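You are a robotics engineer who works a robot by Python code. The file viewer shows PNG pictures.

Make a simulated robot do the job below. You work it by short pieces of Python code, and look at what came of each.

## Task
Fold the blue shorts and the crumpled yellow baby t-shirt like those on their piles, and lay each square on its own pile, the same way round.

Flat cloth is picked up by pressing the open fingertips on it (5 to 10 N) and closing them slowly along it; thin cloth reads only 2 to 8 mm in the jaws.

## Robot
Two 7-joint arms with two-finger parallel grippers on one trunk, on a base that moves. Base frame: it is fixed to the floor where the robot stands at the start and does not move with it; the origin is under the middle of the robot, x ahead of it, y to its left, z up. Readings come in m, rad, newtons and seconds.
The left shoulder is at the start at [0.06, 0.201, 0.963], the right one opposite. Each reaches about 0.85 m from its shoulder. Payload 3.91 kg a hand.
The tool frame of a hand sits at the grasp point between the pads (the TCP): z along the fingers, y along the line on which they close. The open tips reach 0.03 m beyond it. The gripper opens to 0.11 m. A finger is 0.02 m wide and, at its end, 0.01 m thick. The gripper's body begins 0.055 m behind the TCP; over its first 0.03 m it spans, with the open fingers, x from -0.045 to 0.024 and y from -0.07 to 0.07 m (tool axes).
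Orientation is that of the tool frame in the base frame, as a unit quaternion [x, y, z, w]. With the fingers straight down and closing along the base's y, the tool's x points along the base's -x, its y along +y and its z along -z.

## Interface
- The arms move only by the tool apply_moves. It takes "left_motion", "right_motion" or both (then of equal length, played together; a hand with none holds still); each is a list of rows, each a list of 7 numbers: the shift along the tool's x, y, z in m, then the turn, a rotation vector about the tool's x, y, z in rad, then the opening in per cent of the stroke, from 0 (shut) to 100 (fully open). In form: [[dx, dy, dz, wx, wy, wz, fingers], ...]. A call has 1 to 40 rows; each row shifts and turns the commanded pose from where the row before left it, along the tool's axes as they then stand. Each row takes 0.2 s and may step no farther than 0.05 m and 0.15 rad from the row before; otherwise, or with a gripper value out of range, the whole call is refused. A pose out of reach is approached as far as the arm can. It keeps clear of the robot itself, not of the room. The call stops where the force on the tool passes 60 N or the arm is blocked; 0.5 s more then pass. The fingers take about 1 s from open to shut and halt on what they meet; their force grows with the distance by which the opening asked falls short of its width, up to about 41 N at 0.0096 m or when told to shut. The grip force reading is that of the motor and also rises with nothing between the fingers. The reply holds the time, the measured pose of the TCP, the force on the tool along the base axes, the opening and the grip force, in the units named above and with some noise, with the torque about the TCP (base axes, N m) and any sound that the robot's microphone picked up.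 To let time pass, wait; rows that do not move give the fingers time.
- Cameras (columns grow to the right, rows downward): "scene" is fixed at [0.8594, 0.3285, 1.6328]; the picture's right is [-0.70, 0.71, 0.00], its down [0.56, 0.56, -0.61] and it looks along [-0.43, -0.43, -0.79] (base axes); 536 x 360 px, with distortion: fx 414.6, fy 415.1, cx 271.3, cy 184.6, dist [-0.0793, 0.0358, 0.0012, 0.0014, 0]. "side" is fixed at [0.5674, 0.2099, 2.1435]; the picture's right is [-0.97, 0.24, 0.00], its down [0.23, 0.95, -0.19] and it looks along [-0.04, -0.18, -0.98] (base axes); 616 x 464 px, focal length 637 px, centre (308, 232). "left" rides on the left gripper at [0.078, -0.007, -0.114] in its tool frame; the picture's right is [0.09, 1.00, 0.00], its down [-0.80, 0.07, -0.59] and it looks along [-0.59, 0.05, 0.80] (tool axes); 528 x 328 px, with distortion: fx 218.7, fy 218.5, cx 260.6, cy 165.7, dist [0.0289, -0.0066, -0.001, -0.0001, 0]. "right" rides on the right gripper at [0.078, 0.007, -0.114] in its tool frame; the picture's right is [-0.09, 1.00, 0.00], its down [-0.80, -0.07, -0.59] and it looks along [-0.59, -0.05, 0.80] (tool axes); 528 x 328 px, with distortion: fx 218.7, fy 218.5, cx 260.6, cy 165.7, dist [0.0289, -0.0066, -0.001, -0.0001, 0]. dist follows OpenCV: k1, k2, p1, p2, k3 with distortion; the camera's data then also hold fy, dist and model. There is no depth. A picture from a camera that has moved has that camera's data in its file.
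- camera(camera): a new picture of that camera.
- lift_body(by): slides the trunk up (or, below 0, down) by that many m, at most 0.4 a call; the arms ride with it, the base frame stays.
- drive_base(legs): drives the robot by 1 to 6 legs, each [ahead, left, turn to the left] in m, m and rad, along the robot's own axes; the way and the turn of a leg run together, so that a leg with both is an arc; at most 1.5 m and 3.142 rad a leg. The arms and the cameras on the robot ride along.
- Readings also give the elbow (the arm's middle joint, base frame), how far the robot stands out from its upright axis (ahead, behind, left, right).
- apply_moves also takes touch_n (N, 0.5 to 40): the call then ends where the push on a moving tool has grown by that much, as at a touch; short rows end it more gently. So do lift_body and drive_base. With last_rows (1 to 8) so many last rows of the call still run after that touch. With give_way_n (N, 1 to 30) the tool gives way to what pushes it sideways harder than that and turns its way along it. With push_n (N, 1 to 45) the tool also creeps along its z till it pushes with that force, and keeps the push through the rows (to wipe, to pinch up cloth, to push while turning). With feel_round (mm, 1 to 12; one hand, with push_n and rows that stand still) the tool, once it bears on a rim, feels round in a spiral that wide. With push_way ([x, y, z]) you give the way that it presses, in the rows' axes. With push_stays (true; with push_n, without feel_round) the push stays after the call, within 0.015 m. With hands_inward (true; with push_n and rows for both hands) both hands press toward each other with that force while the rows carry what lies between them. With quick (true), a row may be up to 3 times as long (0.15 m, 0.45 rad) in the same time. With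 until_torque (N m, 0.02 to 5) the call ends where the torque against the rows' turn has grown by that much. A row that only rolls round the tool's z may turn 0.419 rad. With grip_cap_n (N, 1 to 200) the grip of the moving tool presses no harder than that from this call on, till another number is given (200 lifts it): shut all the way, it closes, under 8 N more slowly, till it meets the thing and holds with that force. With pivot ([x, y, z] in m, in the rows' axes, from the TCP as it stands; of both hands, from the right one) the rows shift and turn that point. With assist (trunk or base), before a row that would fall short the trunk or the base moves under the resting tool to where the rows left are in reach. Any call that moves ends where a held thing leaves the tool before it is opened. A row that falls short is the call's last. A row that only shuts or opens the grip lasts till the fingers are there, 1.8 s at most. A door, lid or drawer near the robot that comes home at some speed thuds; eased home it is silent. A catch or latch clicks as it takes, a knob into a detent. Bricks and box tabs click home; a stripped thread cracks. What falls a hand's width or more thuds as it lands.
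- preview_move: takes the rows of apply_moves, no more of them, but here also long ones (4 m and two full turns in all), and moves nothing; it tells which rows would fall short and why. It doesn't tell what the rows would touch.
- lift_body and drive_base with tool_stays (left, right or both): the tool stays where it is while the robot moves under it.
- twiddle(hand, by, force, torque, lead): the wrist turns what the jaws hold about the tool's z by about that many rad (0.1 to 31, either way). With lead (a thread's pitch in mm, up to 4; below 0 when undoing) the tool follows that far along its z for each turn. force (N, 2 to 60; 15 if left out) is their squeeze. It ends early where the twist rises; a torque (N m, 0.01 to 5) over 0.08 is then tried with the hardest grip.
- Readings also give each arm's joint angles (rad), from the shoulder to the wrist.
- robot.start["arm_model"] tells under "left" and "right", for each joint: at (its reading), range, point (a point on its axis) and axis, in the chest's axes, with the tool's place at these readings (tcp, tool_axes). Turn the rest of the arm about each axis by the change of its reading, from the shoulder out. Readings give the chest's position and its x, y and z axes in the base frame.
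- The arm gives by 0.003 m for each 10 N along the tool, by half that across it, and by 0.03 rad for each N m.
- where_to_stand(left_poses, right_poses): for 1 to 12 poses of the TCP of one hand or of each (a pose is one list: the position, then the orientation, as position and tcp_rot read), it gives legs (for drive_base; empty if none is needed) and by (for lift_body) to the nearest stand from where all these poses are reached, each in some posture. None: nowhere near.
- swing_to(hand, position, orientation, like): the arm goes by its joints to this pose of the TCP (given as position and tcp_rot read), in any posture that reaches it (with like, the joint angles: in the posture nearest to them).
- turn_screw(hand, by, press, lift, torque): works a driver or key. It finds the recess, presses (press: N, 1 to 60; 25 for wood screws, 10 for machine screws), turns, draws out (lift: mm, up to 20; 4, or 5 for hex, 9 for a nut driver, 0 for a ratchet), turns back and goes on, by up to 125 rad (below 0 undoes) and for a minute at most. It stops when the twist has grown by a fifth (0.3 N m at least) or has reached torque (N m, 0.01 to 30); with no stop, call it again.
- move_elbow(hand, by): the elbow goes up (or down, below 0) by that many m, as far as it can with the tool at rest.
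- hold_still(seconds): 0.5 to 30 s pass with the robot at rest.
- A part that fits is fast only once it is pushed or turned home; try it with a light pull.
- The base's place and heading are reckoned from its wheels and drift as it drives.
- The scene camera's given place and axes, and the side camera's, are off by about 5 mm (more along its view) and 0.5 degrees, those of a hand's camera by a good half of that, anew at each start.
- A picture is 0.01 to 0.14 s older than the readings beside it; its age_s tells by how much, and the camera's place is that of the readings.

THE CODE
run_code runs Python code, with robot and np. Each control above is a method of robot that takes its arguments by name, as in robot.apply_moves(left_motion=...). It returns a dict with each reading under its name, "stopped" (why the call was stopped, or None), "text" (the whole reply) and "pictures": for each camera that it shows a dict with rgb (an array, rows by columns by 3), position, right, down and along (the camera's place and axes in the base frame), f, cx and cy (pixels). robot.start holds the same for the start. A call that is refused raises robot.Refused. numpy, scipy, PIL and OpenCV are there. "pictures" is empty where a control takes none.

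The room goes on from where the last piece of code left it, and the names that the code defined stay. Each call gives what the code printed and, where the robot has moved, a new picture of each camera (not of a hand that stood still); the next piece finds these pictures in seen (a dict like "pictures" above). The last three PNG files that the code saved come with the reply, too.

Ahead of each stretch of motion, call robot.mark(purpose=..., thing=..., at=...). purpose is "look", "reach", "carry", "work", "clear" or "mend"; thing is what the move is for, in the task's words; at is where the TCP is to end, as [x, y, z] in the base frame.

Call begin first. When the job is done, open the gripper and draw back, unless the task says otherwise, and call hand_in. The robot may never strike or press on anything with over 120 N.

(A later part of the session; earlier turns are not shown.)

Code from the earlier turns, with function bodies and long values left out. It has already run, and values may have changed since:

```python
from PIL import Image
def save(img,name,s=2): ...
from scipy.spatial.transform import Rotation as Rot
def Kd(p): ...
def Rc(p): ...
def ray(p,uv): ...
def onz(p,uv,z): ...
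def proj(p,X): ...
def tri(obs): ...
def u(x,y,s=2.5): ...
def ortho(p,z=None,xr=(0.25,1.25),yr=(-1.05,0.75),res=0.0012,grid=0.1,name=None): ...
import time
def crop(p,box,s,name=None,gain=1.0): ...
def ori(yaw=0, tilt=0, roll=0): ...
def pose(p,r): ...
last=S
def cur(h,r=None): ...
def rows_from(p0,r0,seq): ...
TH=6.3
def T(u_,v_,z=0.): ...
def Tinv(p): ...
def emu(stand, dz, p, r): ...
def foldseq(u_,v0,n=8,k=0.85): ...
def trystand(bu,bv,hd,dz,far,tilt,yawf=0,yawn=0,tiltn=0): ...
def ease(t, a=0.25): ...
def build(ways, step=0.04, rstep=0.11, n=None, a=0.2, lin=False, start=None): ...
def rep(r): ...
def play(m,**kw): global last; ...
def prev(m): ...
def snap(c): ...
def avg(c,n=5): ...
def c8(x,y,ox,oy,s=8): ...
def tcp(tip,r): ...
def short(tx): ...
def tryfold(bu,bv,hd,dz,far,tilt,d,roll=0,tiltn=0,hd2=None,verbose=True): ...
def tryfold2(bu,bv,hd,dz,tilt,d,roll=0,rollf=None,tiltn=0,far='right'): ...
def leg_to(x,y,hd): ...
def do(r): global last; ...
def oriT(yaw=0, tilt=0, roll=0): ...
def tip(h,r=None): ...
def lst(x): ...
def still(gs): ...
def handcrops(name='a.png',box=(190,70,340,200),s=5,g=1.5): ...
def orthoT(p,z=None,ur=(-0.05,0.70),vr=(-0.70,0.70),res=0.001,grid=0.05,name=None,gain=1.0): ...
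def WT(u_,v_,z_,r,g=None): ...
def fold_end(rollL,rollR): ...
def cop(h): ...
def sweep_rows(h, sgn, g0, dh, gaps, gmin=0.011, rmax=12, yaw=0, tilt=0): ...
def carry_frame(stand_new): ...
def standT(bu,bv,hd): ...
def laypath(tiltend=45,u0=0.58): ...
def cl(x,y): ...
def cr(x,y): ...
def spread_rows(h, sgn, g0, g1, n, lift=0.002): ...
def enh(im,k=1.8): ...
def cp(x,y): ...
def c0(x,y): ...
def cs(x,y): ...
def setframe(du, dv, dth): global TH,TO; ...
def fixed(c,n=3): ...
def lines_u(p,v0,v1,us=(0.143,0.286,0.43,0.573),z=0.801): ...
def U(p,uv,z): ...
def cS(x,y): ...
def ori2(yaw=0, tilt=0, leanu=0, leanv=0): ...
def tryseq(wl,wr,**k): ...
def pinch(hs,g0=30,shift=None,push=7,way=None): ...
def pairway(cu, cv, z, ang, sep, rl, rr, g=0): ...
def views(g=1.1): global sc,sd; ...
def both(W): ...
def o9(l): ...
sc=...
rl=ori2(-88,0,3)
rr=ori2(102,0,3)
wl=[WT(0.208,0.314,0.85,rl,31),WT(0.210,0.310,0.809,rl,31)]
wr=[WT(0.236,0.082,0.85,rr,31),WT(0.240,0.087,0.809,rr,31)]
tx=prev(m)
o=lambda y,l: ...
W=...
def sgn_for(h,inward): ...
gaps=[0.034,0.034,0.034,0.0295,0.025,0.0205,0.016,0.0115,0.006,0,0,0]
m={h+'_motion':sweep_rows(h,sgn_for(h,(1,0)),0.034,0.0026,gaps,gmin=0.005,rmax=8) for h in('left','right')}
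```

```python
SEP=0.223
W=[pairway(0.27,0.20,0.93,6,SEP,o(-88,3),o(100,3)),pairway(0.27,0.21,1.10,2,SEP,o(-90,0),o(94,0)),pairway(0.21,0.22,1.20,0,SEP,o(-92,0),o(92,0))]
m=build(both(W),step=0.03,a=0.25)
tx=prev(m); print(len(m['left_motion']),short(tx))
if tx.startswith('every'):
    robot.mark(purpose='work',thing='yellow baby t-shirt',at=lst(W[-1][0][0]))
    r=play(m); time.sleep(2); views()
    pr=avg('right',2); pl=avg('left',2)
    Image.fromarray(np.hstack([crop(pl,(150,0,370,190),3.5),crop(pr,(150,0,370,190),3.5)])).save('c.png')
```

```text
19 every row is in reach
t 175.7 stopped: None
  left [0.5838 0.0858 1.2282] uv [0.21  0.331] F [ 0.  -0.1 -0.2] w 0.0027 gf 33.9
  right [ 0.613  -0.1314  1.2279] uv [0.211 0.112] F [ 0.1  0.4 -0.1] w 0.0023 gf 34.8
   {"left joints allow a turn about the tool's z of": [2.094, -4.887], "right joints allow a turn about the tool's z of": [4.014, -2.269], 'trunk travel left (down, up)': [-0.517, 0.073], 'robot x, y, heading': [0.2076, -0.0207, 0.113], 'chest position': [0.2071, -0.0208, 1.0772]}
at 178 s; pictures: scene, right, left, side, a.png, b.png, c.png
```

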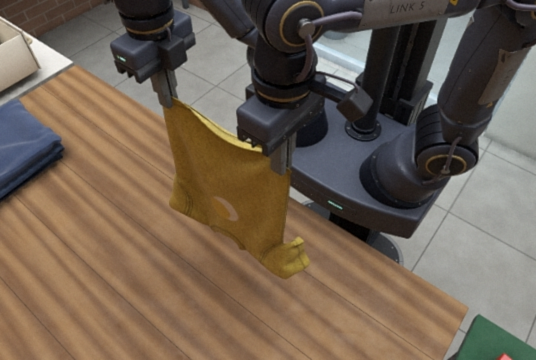

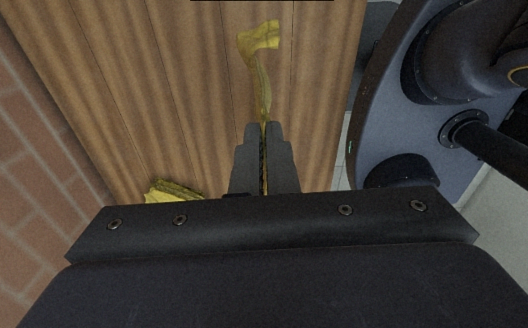

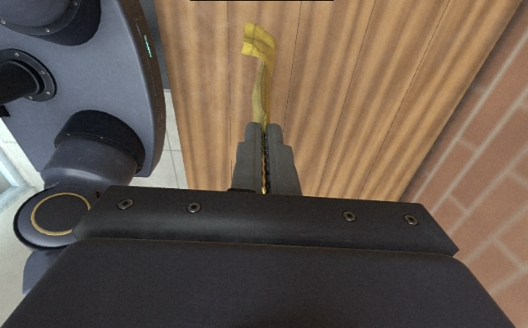

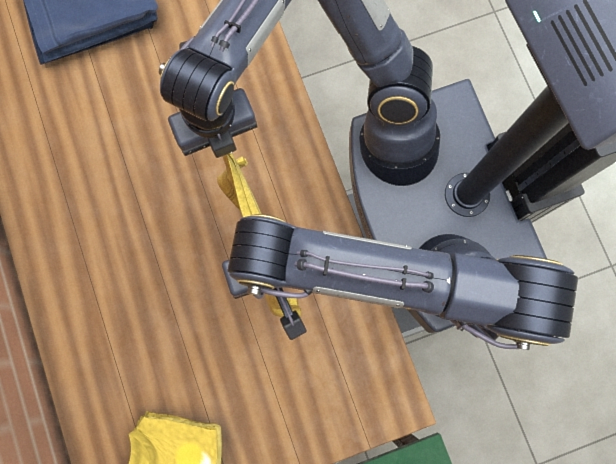

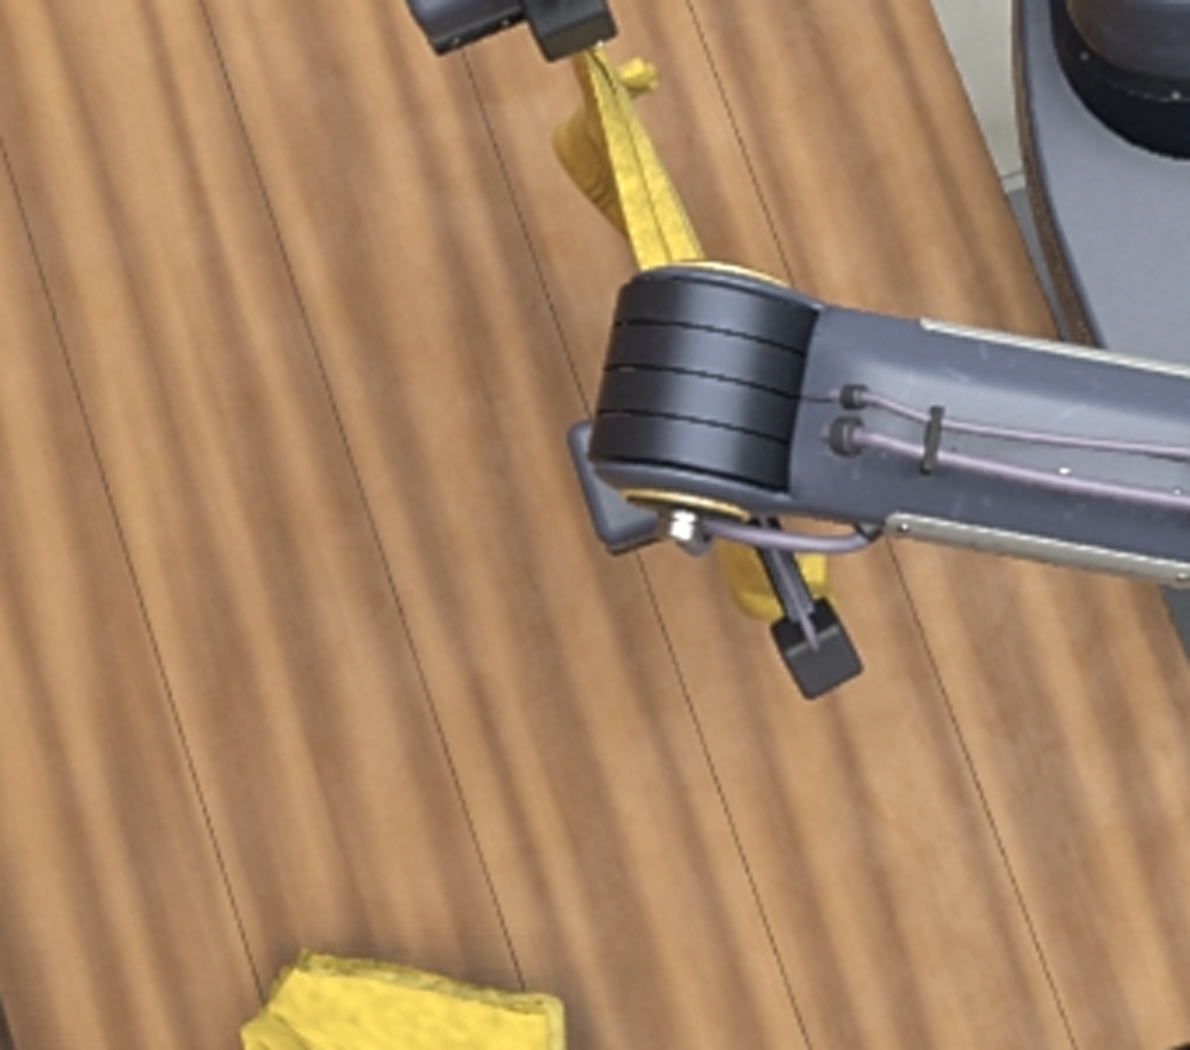

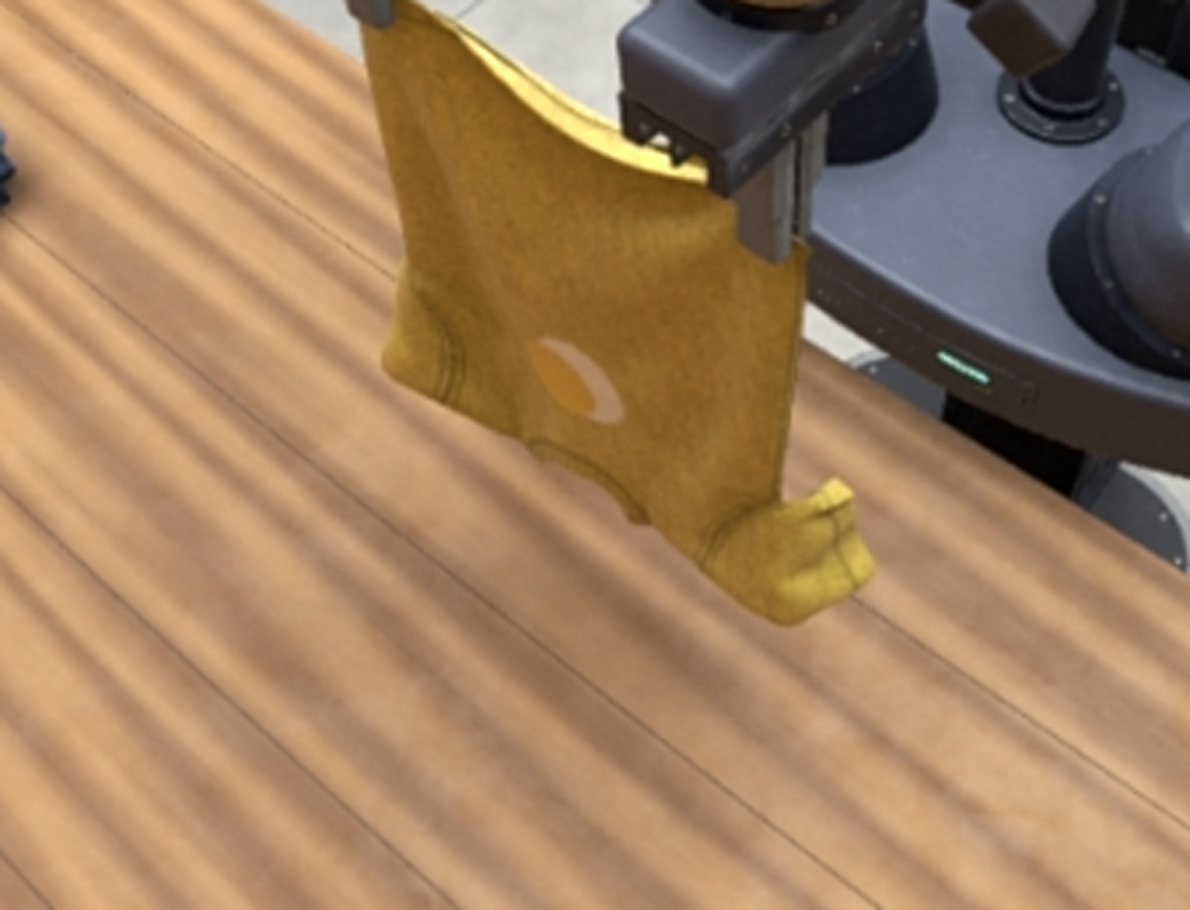

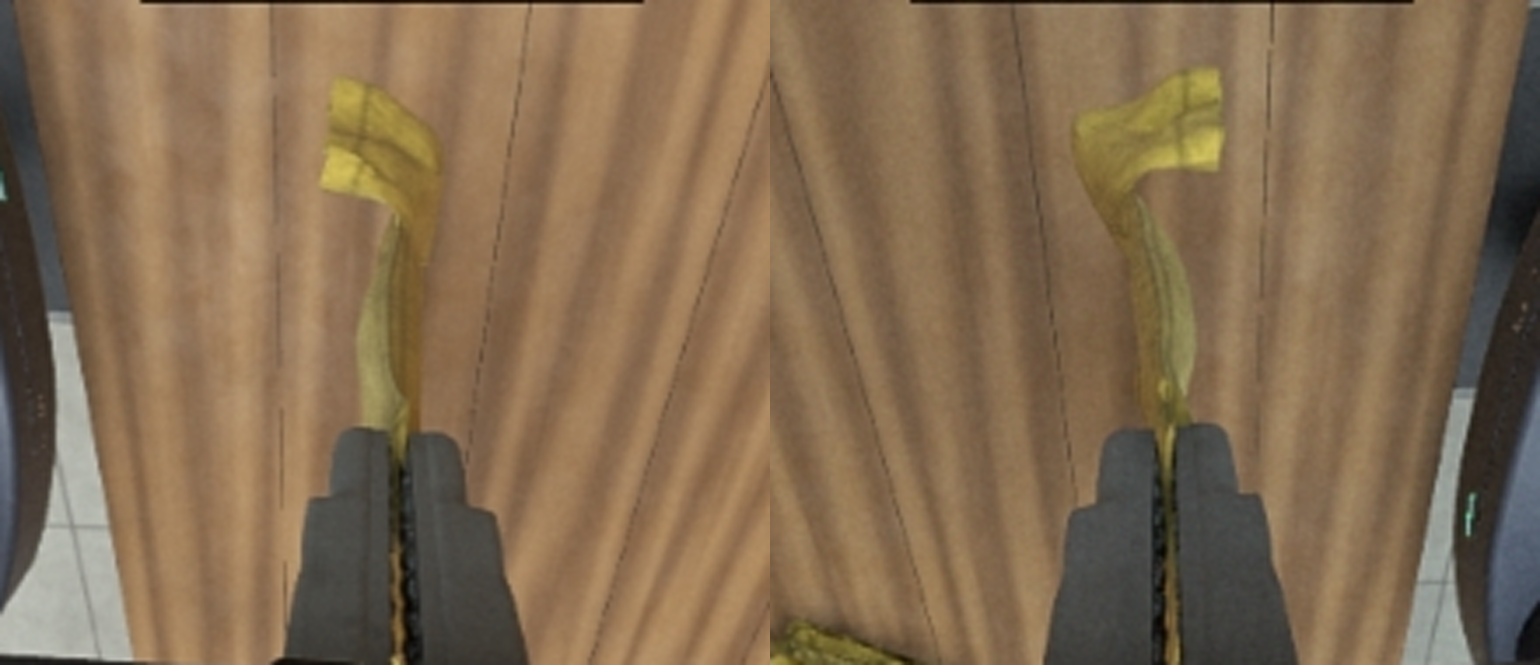

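```python
def on_u(p,uv,u0):
    n=T(1,0)-T(0,0); o_=np.array(p['position']); v=ray(p,uv); t=((T(u0,0)-o_)@n)/(v@n); X=o_+t*v
    return Tinv(X).round(3),X[2].round(3)
for nm,q in [('collarR',(540,462)),('collarL',(640,522)),('shoulderL',(702,566)),('shoulderR',(447,405)),('underarmL',(780,500)),('underarmR',(406,262)),('neck front',(590,462))]:
    print(nm,on_u(sc,c8(*q,60,100,3.5),0.213))
# side folds, near/far hands
def sidefold_test(v0,side,un=0.24,uf=0.45):
    s=1 if side=='left' else -1
    nr=[];fr=[]
    for t in (-1,0,0.25,0.5,0.75,1):
        tt=max(t,0); zz=0.08 if t<0 else 0
        vn=0.074+0.10*np.cos(np.pi*tt); hn=0.08*np.sin(np.pi*tt)+zz
        vf=0.074+0.028*np.cos(np.pi*tt); hf=0.028*np.sin(np.pi*tt)+zz
        ro=s*30*max(0,2*tt-1)
        nr.append(WT(un,v0+s*vn,0.803+hn+0.012*tt,ori2(0,0,0,ro),0)); fr.append(WT(uf,v0+s*vf,0.803+hf+0.012*tt,ori2(0,15,0,ro),0))
    mid=lambda v:WT(0.3,v,1.0,ori2(0,0),0)
    if side=='left': return tryseq([mid(v0+0.17)]+nr,[mid(v0-0.1)]+fr),tryseq([mid(v0+0.17)]+fr,[mid(v0-0.1)]+nr)
    return tryseq([mid(v0+0.1)]+fr,[mid(v0-0.17)]+nr),tryseq([mid(v0+0.1)]+nr,[mid(v0-0.17)]+fr)
for v0 in (0.22,0.26):
    for side in('left','right'): print(v0,side,*sidefold_test(v0,side),sep='\n   ')
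```

```text
collarR (array([0.213, 0.16 ]), np.float64(0.858))
collarL (array([0.213, 0.243]), np.float64(0.876))
shoulderL (array([0.213, 0.29 ]), np.float64(0.877))
shoulderR (array([0.213, 0.074]), np.float64(0.841))
underarmL (array([0.213, 0.343]), np.float64(1.011))
underarmR (array([0.213, 0.074]), np.float64(0.99))
neck front (array([0.213, 0.207]), np.float64(0.907))
0.22
   left
   left hand would fall short: row 7 (row 7: the arm would meet the other arm; short by 0.055 m and 0.227 rad)
   left hand would fall short: row 2 (row 2: the arm would meet the other arm; short by 0.011 m and 0.017 rad) | right hand would fall short: row 2 (row 2: the arm would meet the other arm; short by 0.023 m and 0.0 rad)
0.22
   right
   every row is in reach
   left hand would fall short: row 2, 4, 5 (row 2: the arm would meet the other arm; short by 0.069 m and 0.0 rad) | right hand would fall short: row 2 (row 2: the arm would meet the other arm; short by 0.036 m and 0.052 rad)
0.26
   left
   every row is in reach
   left hand would fall short: row 2 (row 2: the arm would meet the other arm; short by 0.02 m and 0.035 rad) | right hand would fall short: row 2, 3 (row 2: the arm would meet the other arm; short by 0.034 m and 0.0 rad)
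0.26
   right
   every row is in reach
   every row is in reach
at 178 s; pictures: scene, side
```

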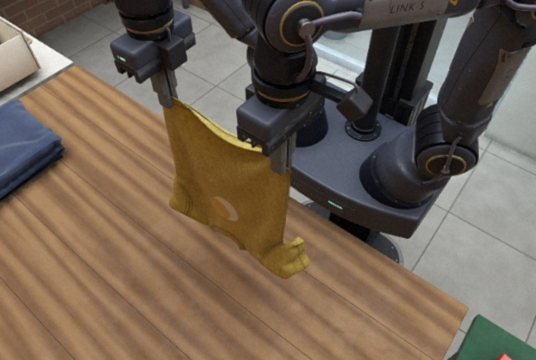

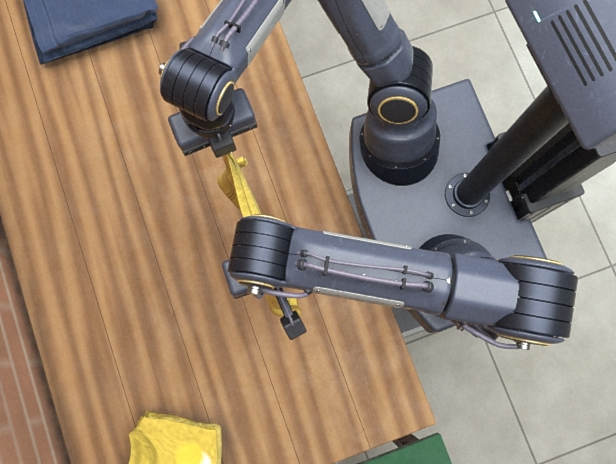

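```python
V0=0.26
def lay(uend,le):
    return [pairway(0.125,V0-0.01,1.185,0,SEP,o(-92,0),o(92,0)),pairway(0.088,V0,1.15,0,SEP,o(-91,0),o(91,0)),pairway(0.135,V0,1.10,0,SEP,o(-90,0),o(90,0)),pairway(0.25,V0,0.995,0,SEP,o(-90,0),o(90,0)),pairway(0.37,V0,0.885,0,SEP,o(-90,le/2),o(90,le/2)),pairway(uend-0.03,V0,0.835,0,SEP,o(-90,le),o(90,le)),pairway(uend,V0,0.815,0,SEP,o(-90,le),o(90,le))]
for uend,le in [(0.455,-8),(0.455,0),(0.445,0),(0.445,6)]:
    W=lay(uend,le); W2=W+[pairway(uend+0.035,V0,0.818,0,SEP,o(-90,le+6),o(90,le+6),25)]
    tx=prev(build(both(W2),step=0.03,a=0.15)); print(uend,le,short(tx))
    if tx.startswith('every'): break
if tx.startswith('every'):
    m=build(both(W),step=0.022,a=0.15); print(len(m['left_motion']))
    robot.mark(purpose='work',thing='yellow baby t-shirt',at=lst(W[-1][0][0]))
    r=play(m); views()
```

```text
0.455 -8 every row is in reach
35
t 185.7 stopped: None
  left [0.8249 0.1558 0.8422] uv [0.458 0.37 ] F [-0.2  0.1  0.2] w 0.0027 gf 32.9
  right [ 0.8553 -0.0636  0.8453] uv [0.46  0.148] F [-0.3  0.   0.3] w 0.0023 gf 34.9
   {"left joints allow a turn about the tool's z of": [1.745, -4.712], "right joints allow a turn about the tool's z of": [4.189, -1.92], 'trunk travel left (down, up)': [-0.517, 0.073], 'robot x, y, heading': [0.2076, -0.0207, 0.113], 'chest position': [0.209, -0.0204, 1.0776]}
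at 186 s; pictures: scene, right, left, side, a.png, b.png
```

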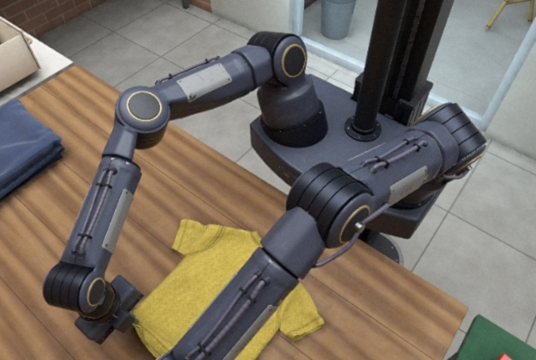

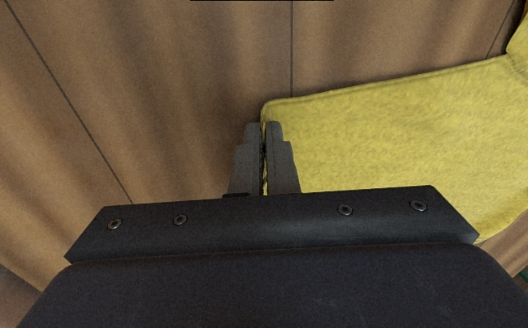

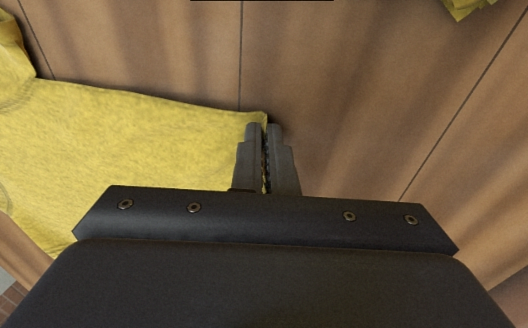

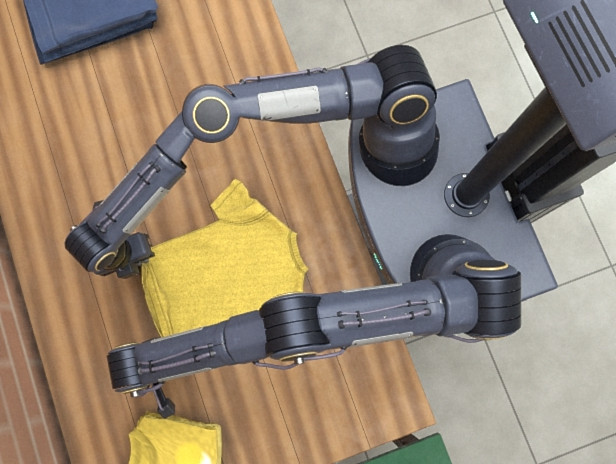

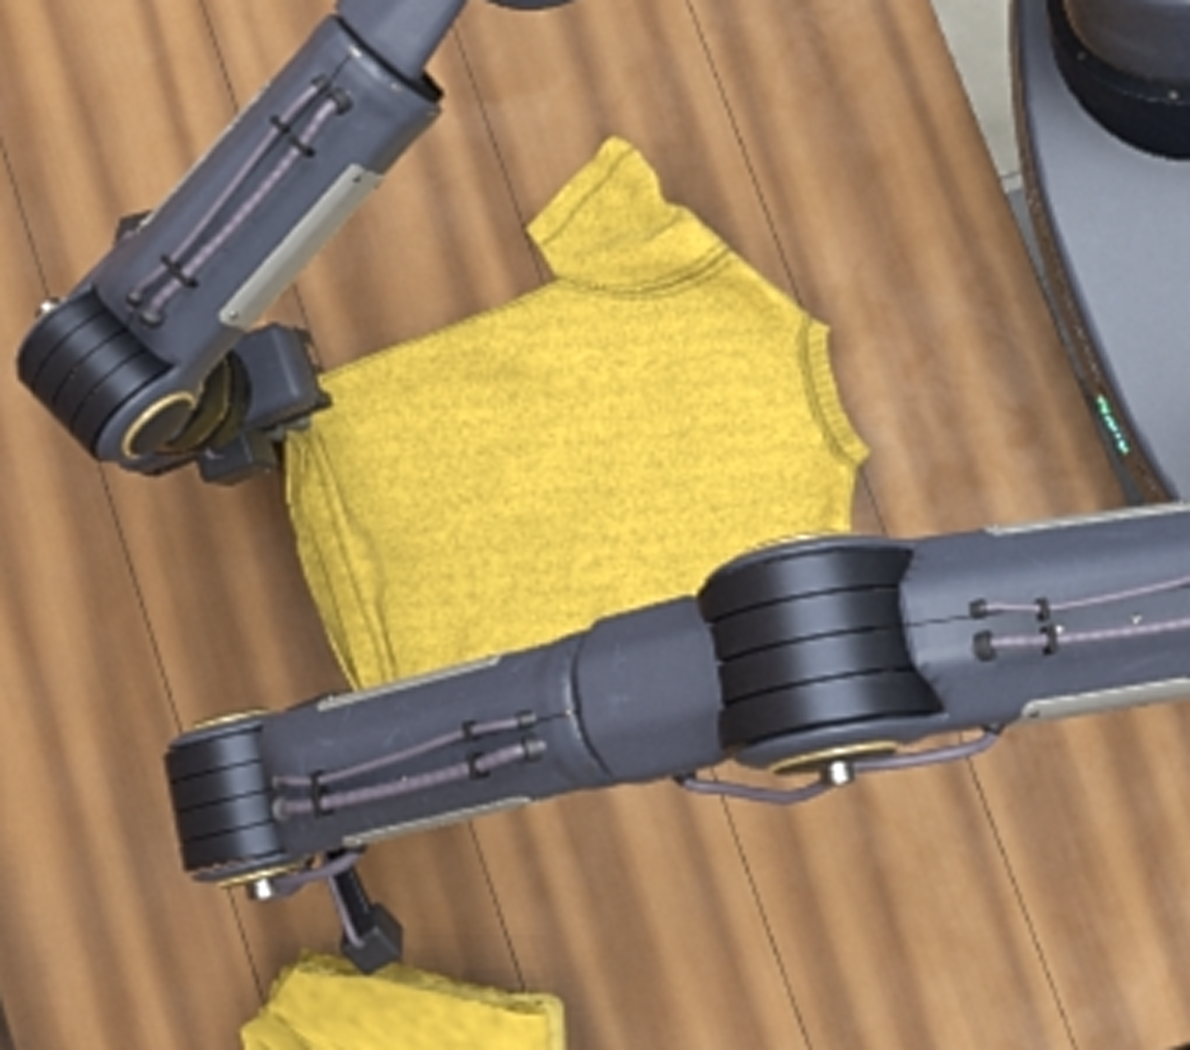

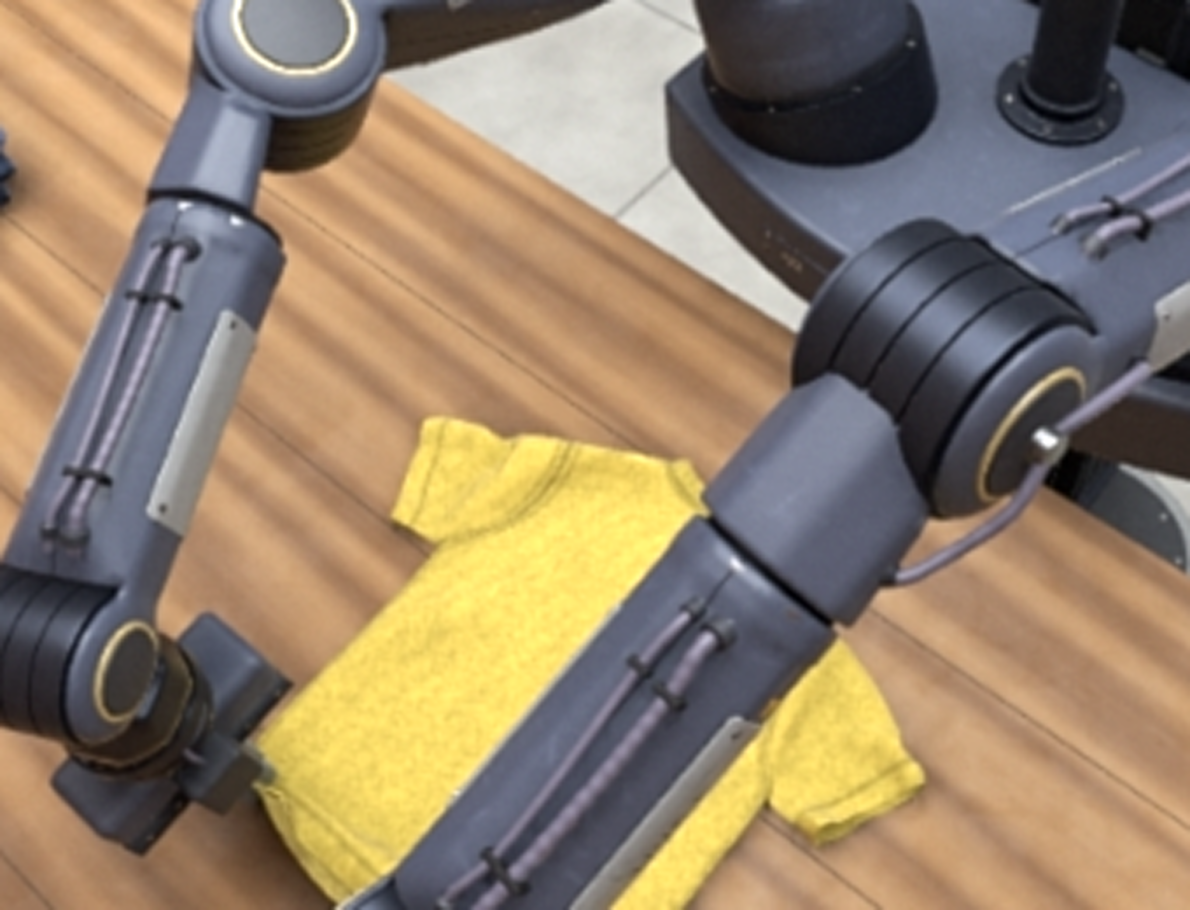

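```python
robot.mark(purpose='clear',thing='yellow baby t-shirt',at=lst(T(0.42,0.42,0.98)))
r=play(build(both([pairway(0.464,V0,0.8135,0,SEP,o(-90,-5),o(90,-5),22)]),n=2,a=0))
W=[pairway(0.492,V0,0.815,0,SEP,o(-90,0),o(90,0),22),pairway(0.495,V0,0.86,0,SEP+0.01,o(-84,4),o(84,4),26)]
wl=[w[0] for w in W]+[WT(0.42,0.43,0.95,ori2(-20,0,6),31)]
wr=[w[1] for w in W]+[WT(0.26,0.04,0.92,ori2(10,0,0),31)]
m=build({'left':wl,'right':wr},step=0.03,rstep=0.12)
tx=prev(m); print(short(tx))
if tx.startswith('every'):
    r=play(m)
    sd=fixed('side',6); sc=fixed('scene',6); pl=avg('left',3); pr=avg('right',3)
    UR,VR=(0.10,0.54),(0.03,0.49)
    a=orthoT(sd,ur=UR,vr=VR,res=0.0006,grid=0.02); b=orthoT(sc,ur=UR,vr=VR,res=0.0006,grid=0.02,gain=1.1)
    Image.fromarray(np.hstack([a,b])).save('a.png')
    c=orthoT(pl,ur=UR,vr=VR,res=0.0006,grid=0.02); d=orthoT(pr,ur=UR,vr=VR,res=0.0006,grid=0.02,gain=1.1)
    Image.fromarray(np.hstack([c,d])).save('b.png')
```

```text
t 187.1 stopped: None
  left [0.8341 0.1591 0.8437] uv [0.467 0.372] F [ 0.  -0.2 -0.3] w 0.0247 gf 0.0
  right [ 0.8614 -0.0626  0.8429] uv [0.466 0.149] F [0.  0.3 0.1] w 0.0243 gf 0.1
   {"left joints allow a turn about the tool's z of": [1.745, -4.712], "right joints allow a turn about the tool's z of": [4.189, -1.92], 'trunk travel left (down, up)': [-0.517, 0.073], 'robot x, y, heading': [0.2076, -0.0207, 0.113], 'chest position': [0.209, -0.0203, 1.0776]}
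every row is in reach
t 191.0 stopped: None
  left [0.7763 0.2091 0.9795] uv [0.416 0.429] F [-0.1 -0.2 -0.1] w 0.0346 gf 0.1
  right [ 0.6703 -0.1974  0.9498] uv [0.26  0.039] F [0.4 0.2 0.3] w 0.0346 gf 0.1
   {"left joints allow a turn about the tool's z of": [3.142, -3.84], "right joints allow a turn about the tool's z of": [4.189, -3.665], 'trunk travel left (down, up)': [-0.517, 0.073], 'robot x, y, heading': [0.2076, -0.0207, 0.113], 'chest position': [0.2079, -0.0209, 1.0772]}
at 191 s; pictures: scene, right, left, side, a.png, b.png
```

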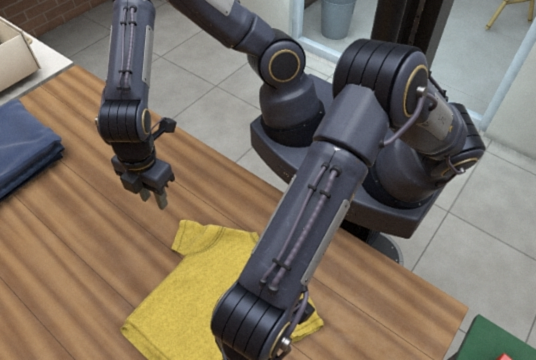

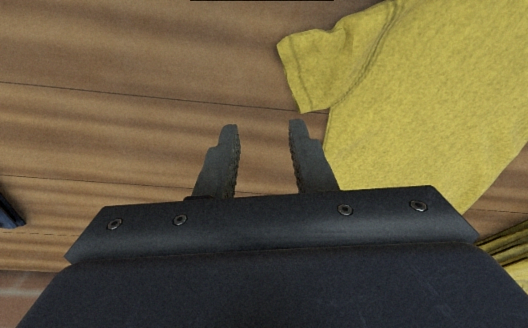

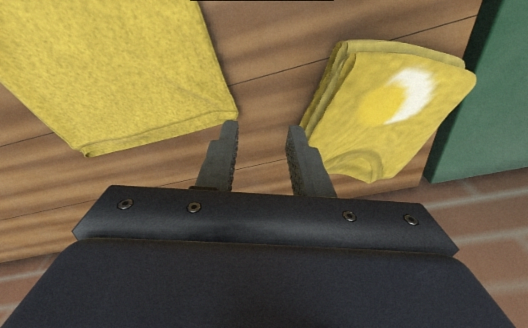

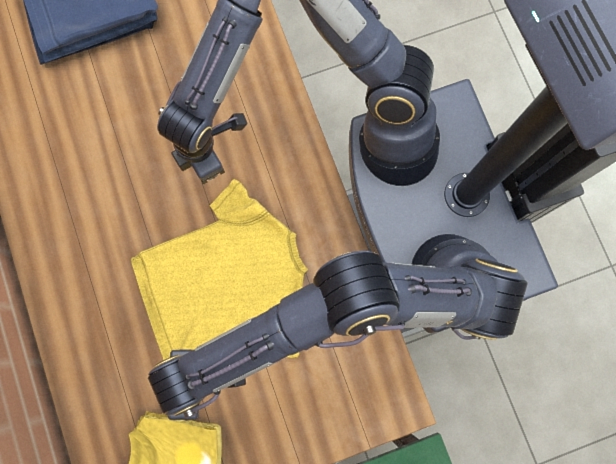

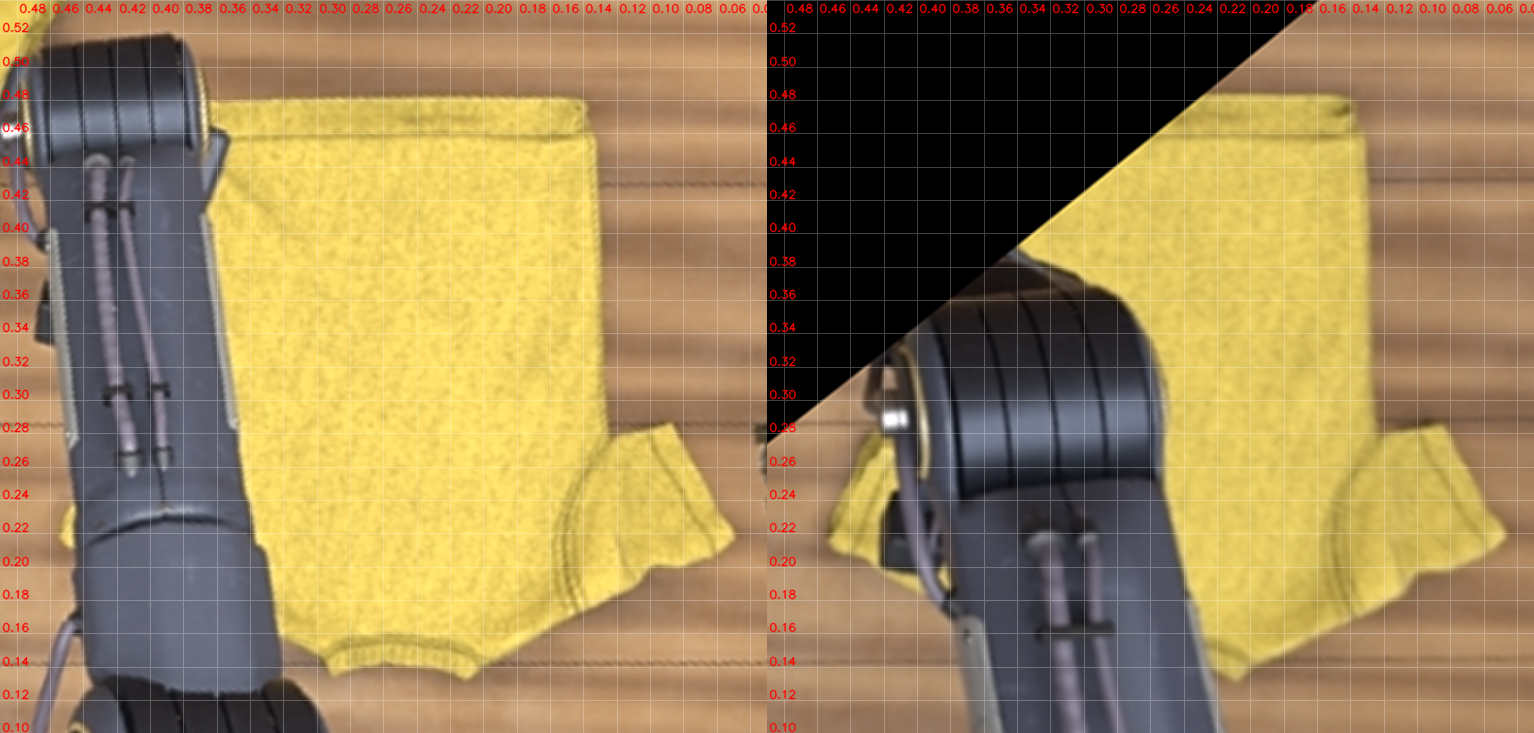

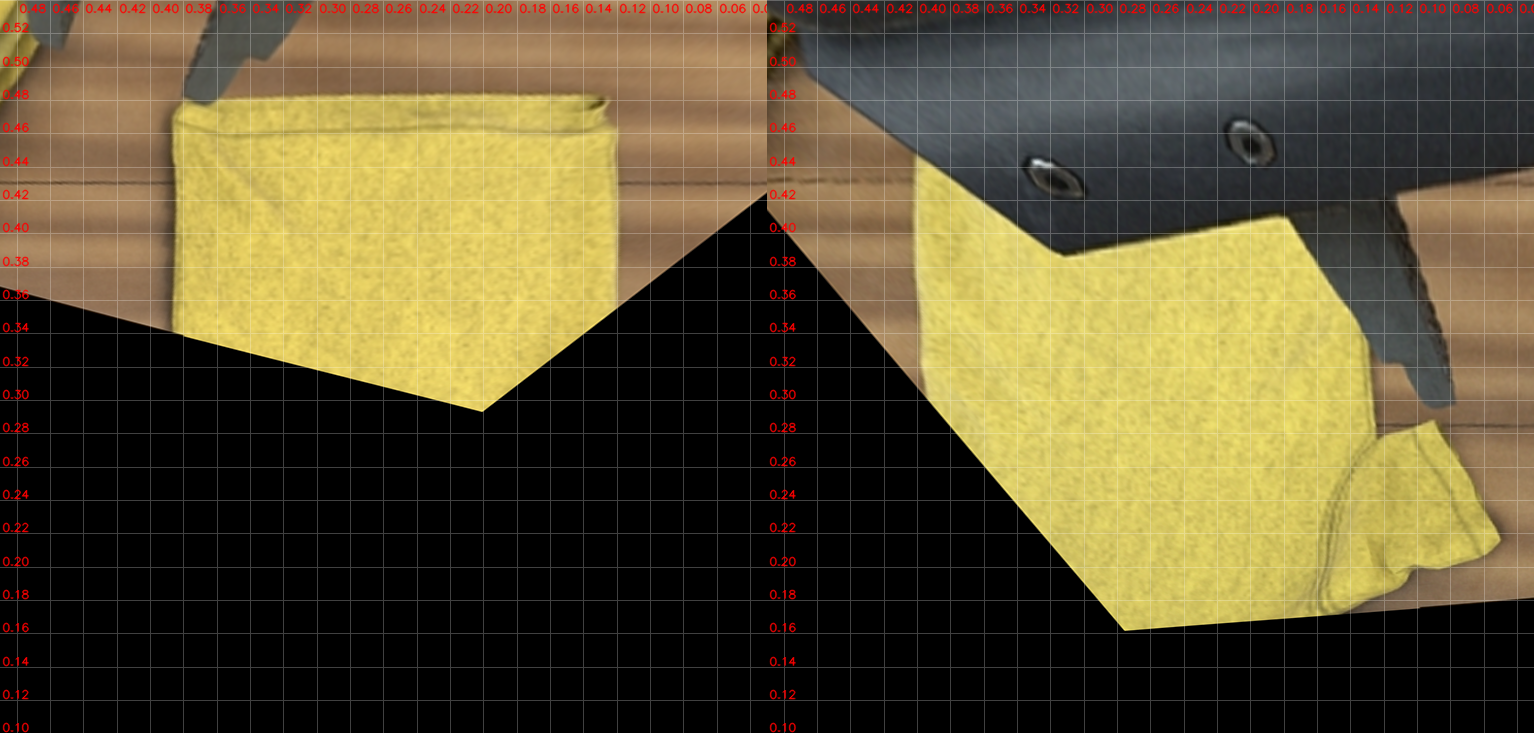

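```python
def vc(u_): return 0.250+0.027*(u_-0.133)
def side_plan(side,gn,gf,tiltf,roll=30,half=0.074,loss=0.006):
    # gn, gf: (u,v) where the cloth leaves the jaws, at sleeve and hem
    s=1 if side=='left' else -1
    out=[]
    for (u_,v_),tl,hk in ((gn,0,0.085),(gf,tiltf,0.036)):
        vf=vc(u_)+s*half; d=s*(v_-vf); ve=vf-s*(d-loss); ue=u_-0.027*(ve-v_)
        w=[]
        for t,hh in ((0.12,0.42),(0.35,0.85),(0.6,1.0),(0.82,0.72),(0.96,0.36),(1.0,0.0)):
            ro=-s*8*(1-min(1,t*2))+s*roll*max(0,2*t-1)*(-1 if False else 1)
            z=0.803+hk*hh+0.011*t+(0.003 if tl else 0)
            w.append(WT(u_+(ue-u_)*t,v_+(ve-v_)*t,z,ori2(0,tl,0,ro),0))
        out.append((w,ue,ve))
    return out
def test_side(side,near,gn,gf,tiltf,roll=30):
    s=1 if side=='left' else -1
    (wn,un,vn),(wf,uf,vf)=side_plan(side,gn,gf,tiltf,roll)
    wn=[WT(gn[0],gn[1]+s*0.015,0.88,ori2(0,0,0,-3*s),30),WT(gn[0],gn[1]+s*0.015,0.803,ori2(0,0,0,-3*s),30)]+wn+[WT(un,vn-s*0.035,0.813,ori2(0,0,0,s*roll*0.6),20)]
    wf=[WT(gf[0],gf[1]+s*0.015,0.88,ori2(0,tiltf,0,-3*s),30),WT(gf[0],gf[1]+s*0.015,0.806,ori2(0,tiltf,0,-3*s),30)]+wf+[WT(uf,vf-s*0.035,0.815,ori2(0,tiltf,0,s*roll*0.6),20)]
    ml,mr=WT(0.33,0.40,0.98,ori2(0,0),30),WT(0.33,0.10,0.98,ori2(0,0),30)
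    return tryseq([ml]+wn,[mr]+wf) if near=='left' else tryseq([ml]+wf,[mr]+wn)
for side,near,gn,gf,tf in [('right','right',(0.225,0.080),(0.466,0.154),15),('right','right',(0.225,0.080),(0.466,0.154),20),('right','left',(0.225,0.080),(0.466,0.154),0),('left','left',(0.222,0.425),(0.462,0.365),15),('left','left',(0.222,0.425),(0.462,0.365),20),('left','right',(0.222,0.425),(0.462,0.365),0)]:
    print(side,'near:',near,tf,test_side(side,near,gn,gf,tf))
```

```text
right near: right 15 every row is in reach
right near: right 20 every row is in reach
right near: left 0 left hand would fall short: row 2 (row 2: the arm would meet the other arm; short by 0.024 m and 0.0 rad) | right hand would fall short: row 2 (row 2: the arm would meet the other arm; short by 0.02 m and 0.0 rad)
left near: left 15 every row is in reach
left near: left 20 every row is in reach
left near: right 0 right hand would fall short: row 6 (row 6: the arm would meet the other arm; short by 0.046 m and 0.122 rad)
at 191 s; pictures: scene, side
```

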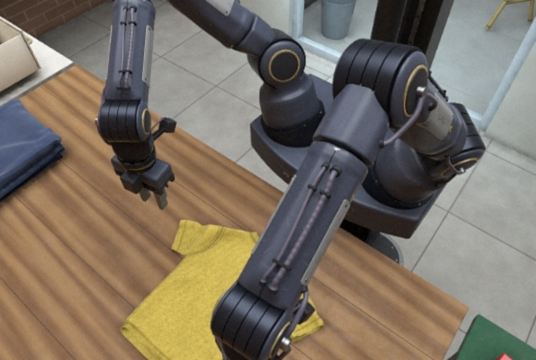

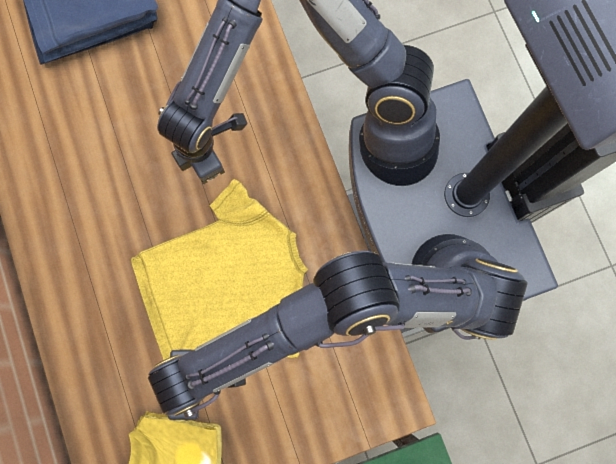

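```python
rn=ori2(0,0,0,3); rf=ori2(0,15,0,3.5)
wl=[WT(0.455,0.20,0.88,ori2(-3,13,0,3),28),WT(0.466,0.143,0.835,rf,28),WT(0.466,0.1415,0.811,rf,28)]
wr=[WT(0.235,0.055,0.87,ori2(2,0,0,2),34),WT(0.226,0.0615,0.833,rn,34),WT(0.226,0.0615,0.808,rn,34)]
m=build({'left':wl,'right':wr},step=0.03)
tx=prev(m); print(len(m['left_motion']),short(tx))
if tx.startswith('every'):
    robot.mark(purpose='reach',thing='yellow baby t-shirt',at=lst(wr[-1][0]-[0,0,0.006]))
    r=play(m)
    print(Tinv(tip('left')),Tinv(tip('right')),tip('left')[2],tip('right')[2])
    handcrops(box=(170,50,360,200),s=4,g=1.1)
```

```text
15 every row is in reach
t 194.7 stopped: None
  left [ 0.855  -0.0727  0.84  ] uv [0.459 0.139] F [ 0.  -0.2  0.1] w 0.0315 gf 0.1
  right [ 0.6342 -0.1801  0.8385] uv [0.226 0.061] F [0.3 0.  0.4] w 0.0372 gf 0.1
   {"left joints allow a turn about the tool's z of": [3.665, -2.618], "right joints allow a turn about the tool's z of": [4.014, -4.014], 'trunk travel left (down, up)': [-0.517, 0.073], 'robot x, y, heading': [0.2076, -0.0207, 0.113], 'chest position': [0.2082, -0.0217, 1.0773]}
[0.46633853 0.14122131] [0.22592628 0.0622802 ] 0.8110750794325886 0.808541067761807
at 195 s; pictures: scene, right, left, side, a.png
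```

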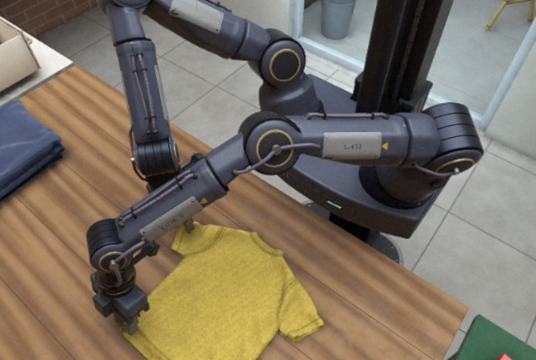

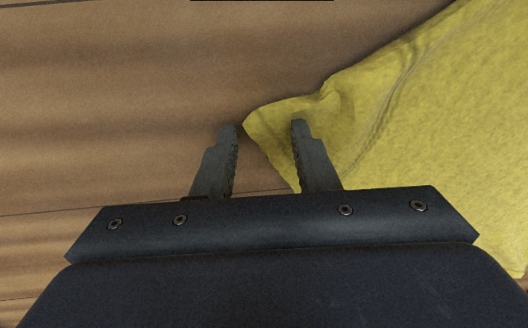

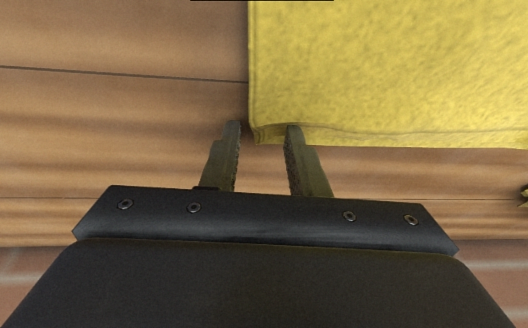

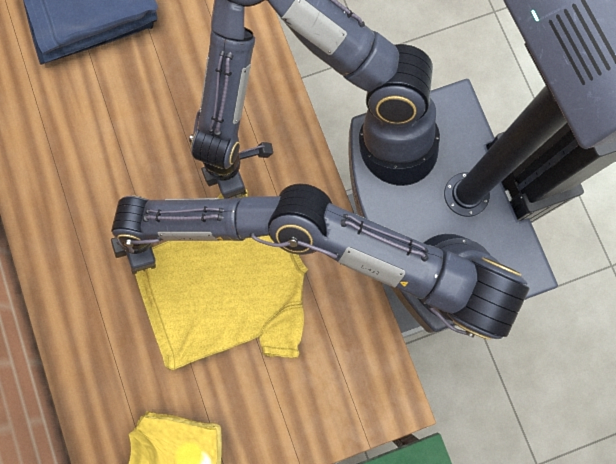

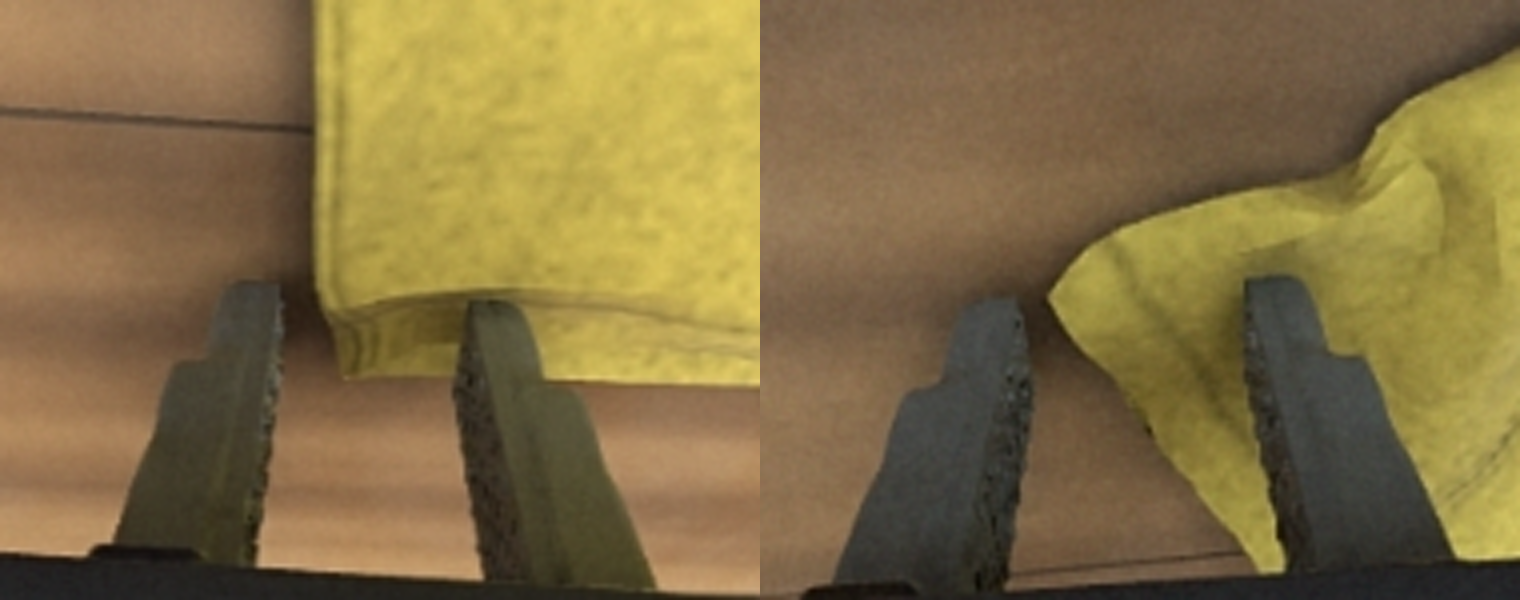

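```python
sdL=fixed('side',5); orthoT(sdL,ur=UR,vr=VR,res=0.0005,grid=0.02,name='b.png')
def edge_grab(spec,push=7,way=None,dh=0.0026,rmax=8,gmin=0.005,shift=None,wait=5):
    # spec: {hand:(inward direction in u,v, opening)}
    n=max(int(np.ceil(g0/0.005)) for _,g0 in spec.values()); m={}
    for h,(inw,g0) in spec.items():
        gaps=[g0]*wait+list(np.linspace(g0,0,n+1)[1:])+[0,0]
        rows=sweep_rows(h,sgn_for(h,inw),g0,dh[h] if isinstance(dh,dict) else dh,gaps,gmin=gmin,rmax=rmax)
        if shift and h in shift:
            d=cur(h)[1].inv().apply(T(*shift[h])-T(0,0)); rows[0][:3]=[float(a+b) for a,b in zip(rows[0][:3],d)]
        m[h+'_motion']=rows
    r=play(m,push_n=push,**({'push_way':way} if way else {}))
    for h in spec: print(h,'tip',Tinv(tip(h)).round(4),tip(h)[2].round(4))
    return r
robot.mark(purpose='work',thing='yellow baby t-shirt',at=lst(T(0.226,0.078,0.832)))
r=edge_grab({'left':((0,1),0.0308),'right':((0,1),0.0374)},way=[0.13,0,0.99],shift={'left':(-0.003,0)})
handcrops(box=(170,50,360,200),s=4,g=1.1);
```

```text
t 202.7 stopped: None
  left [ 0.8524 -0.0621  0.8337] uv [0.457 0.15 ] F [-0.1  0.2  7. ] w 0.003 gf 8.2
  right [ 0.6314 -0.1658  0.8321] uv [0.225 0.075] F [ 1.1 -0.4  6.8] w 0.0027 gf 40.1
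   {"left joints allow a turn about the tool's z of": [3.665, -2.618], "right joints allow a turn about the tool's z of": [4.014, -3.84], 'trunk travel left (down, up)': [-0.517, 0.073], 'robot x, y, heading': [0.2076, -0.0207, 0.113], 'chest position': [0.2074, -0.0216, 1.0774]}
left tip [0.4651 0.1543] 0.805
right tip [0.225  0.0797] 0.8024
at 203 s; pictures: scene, right, left, side, b.png, a.png
```

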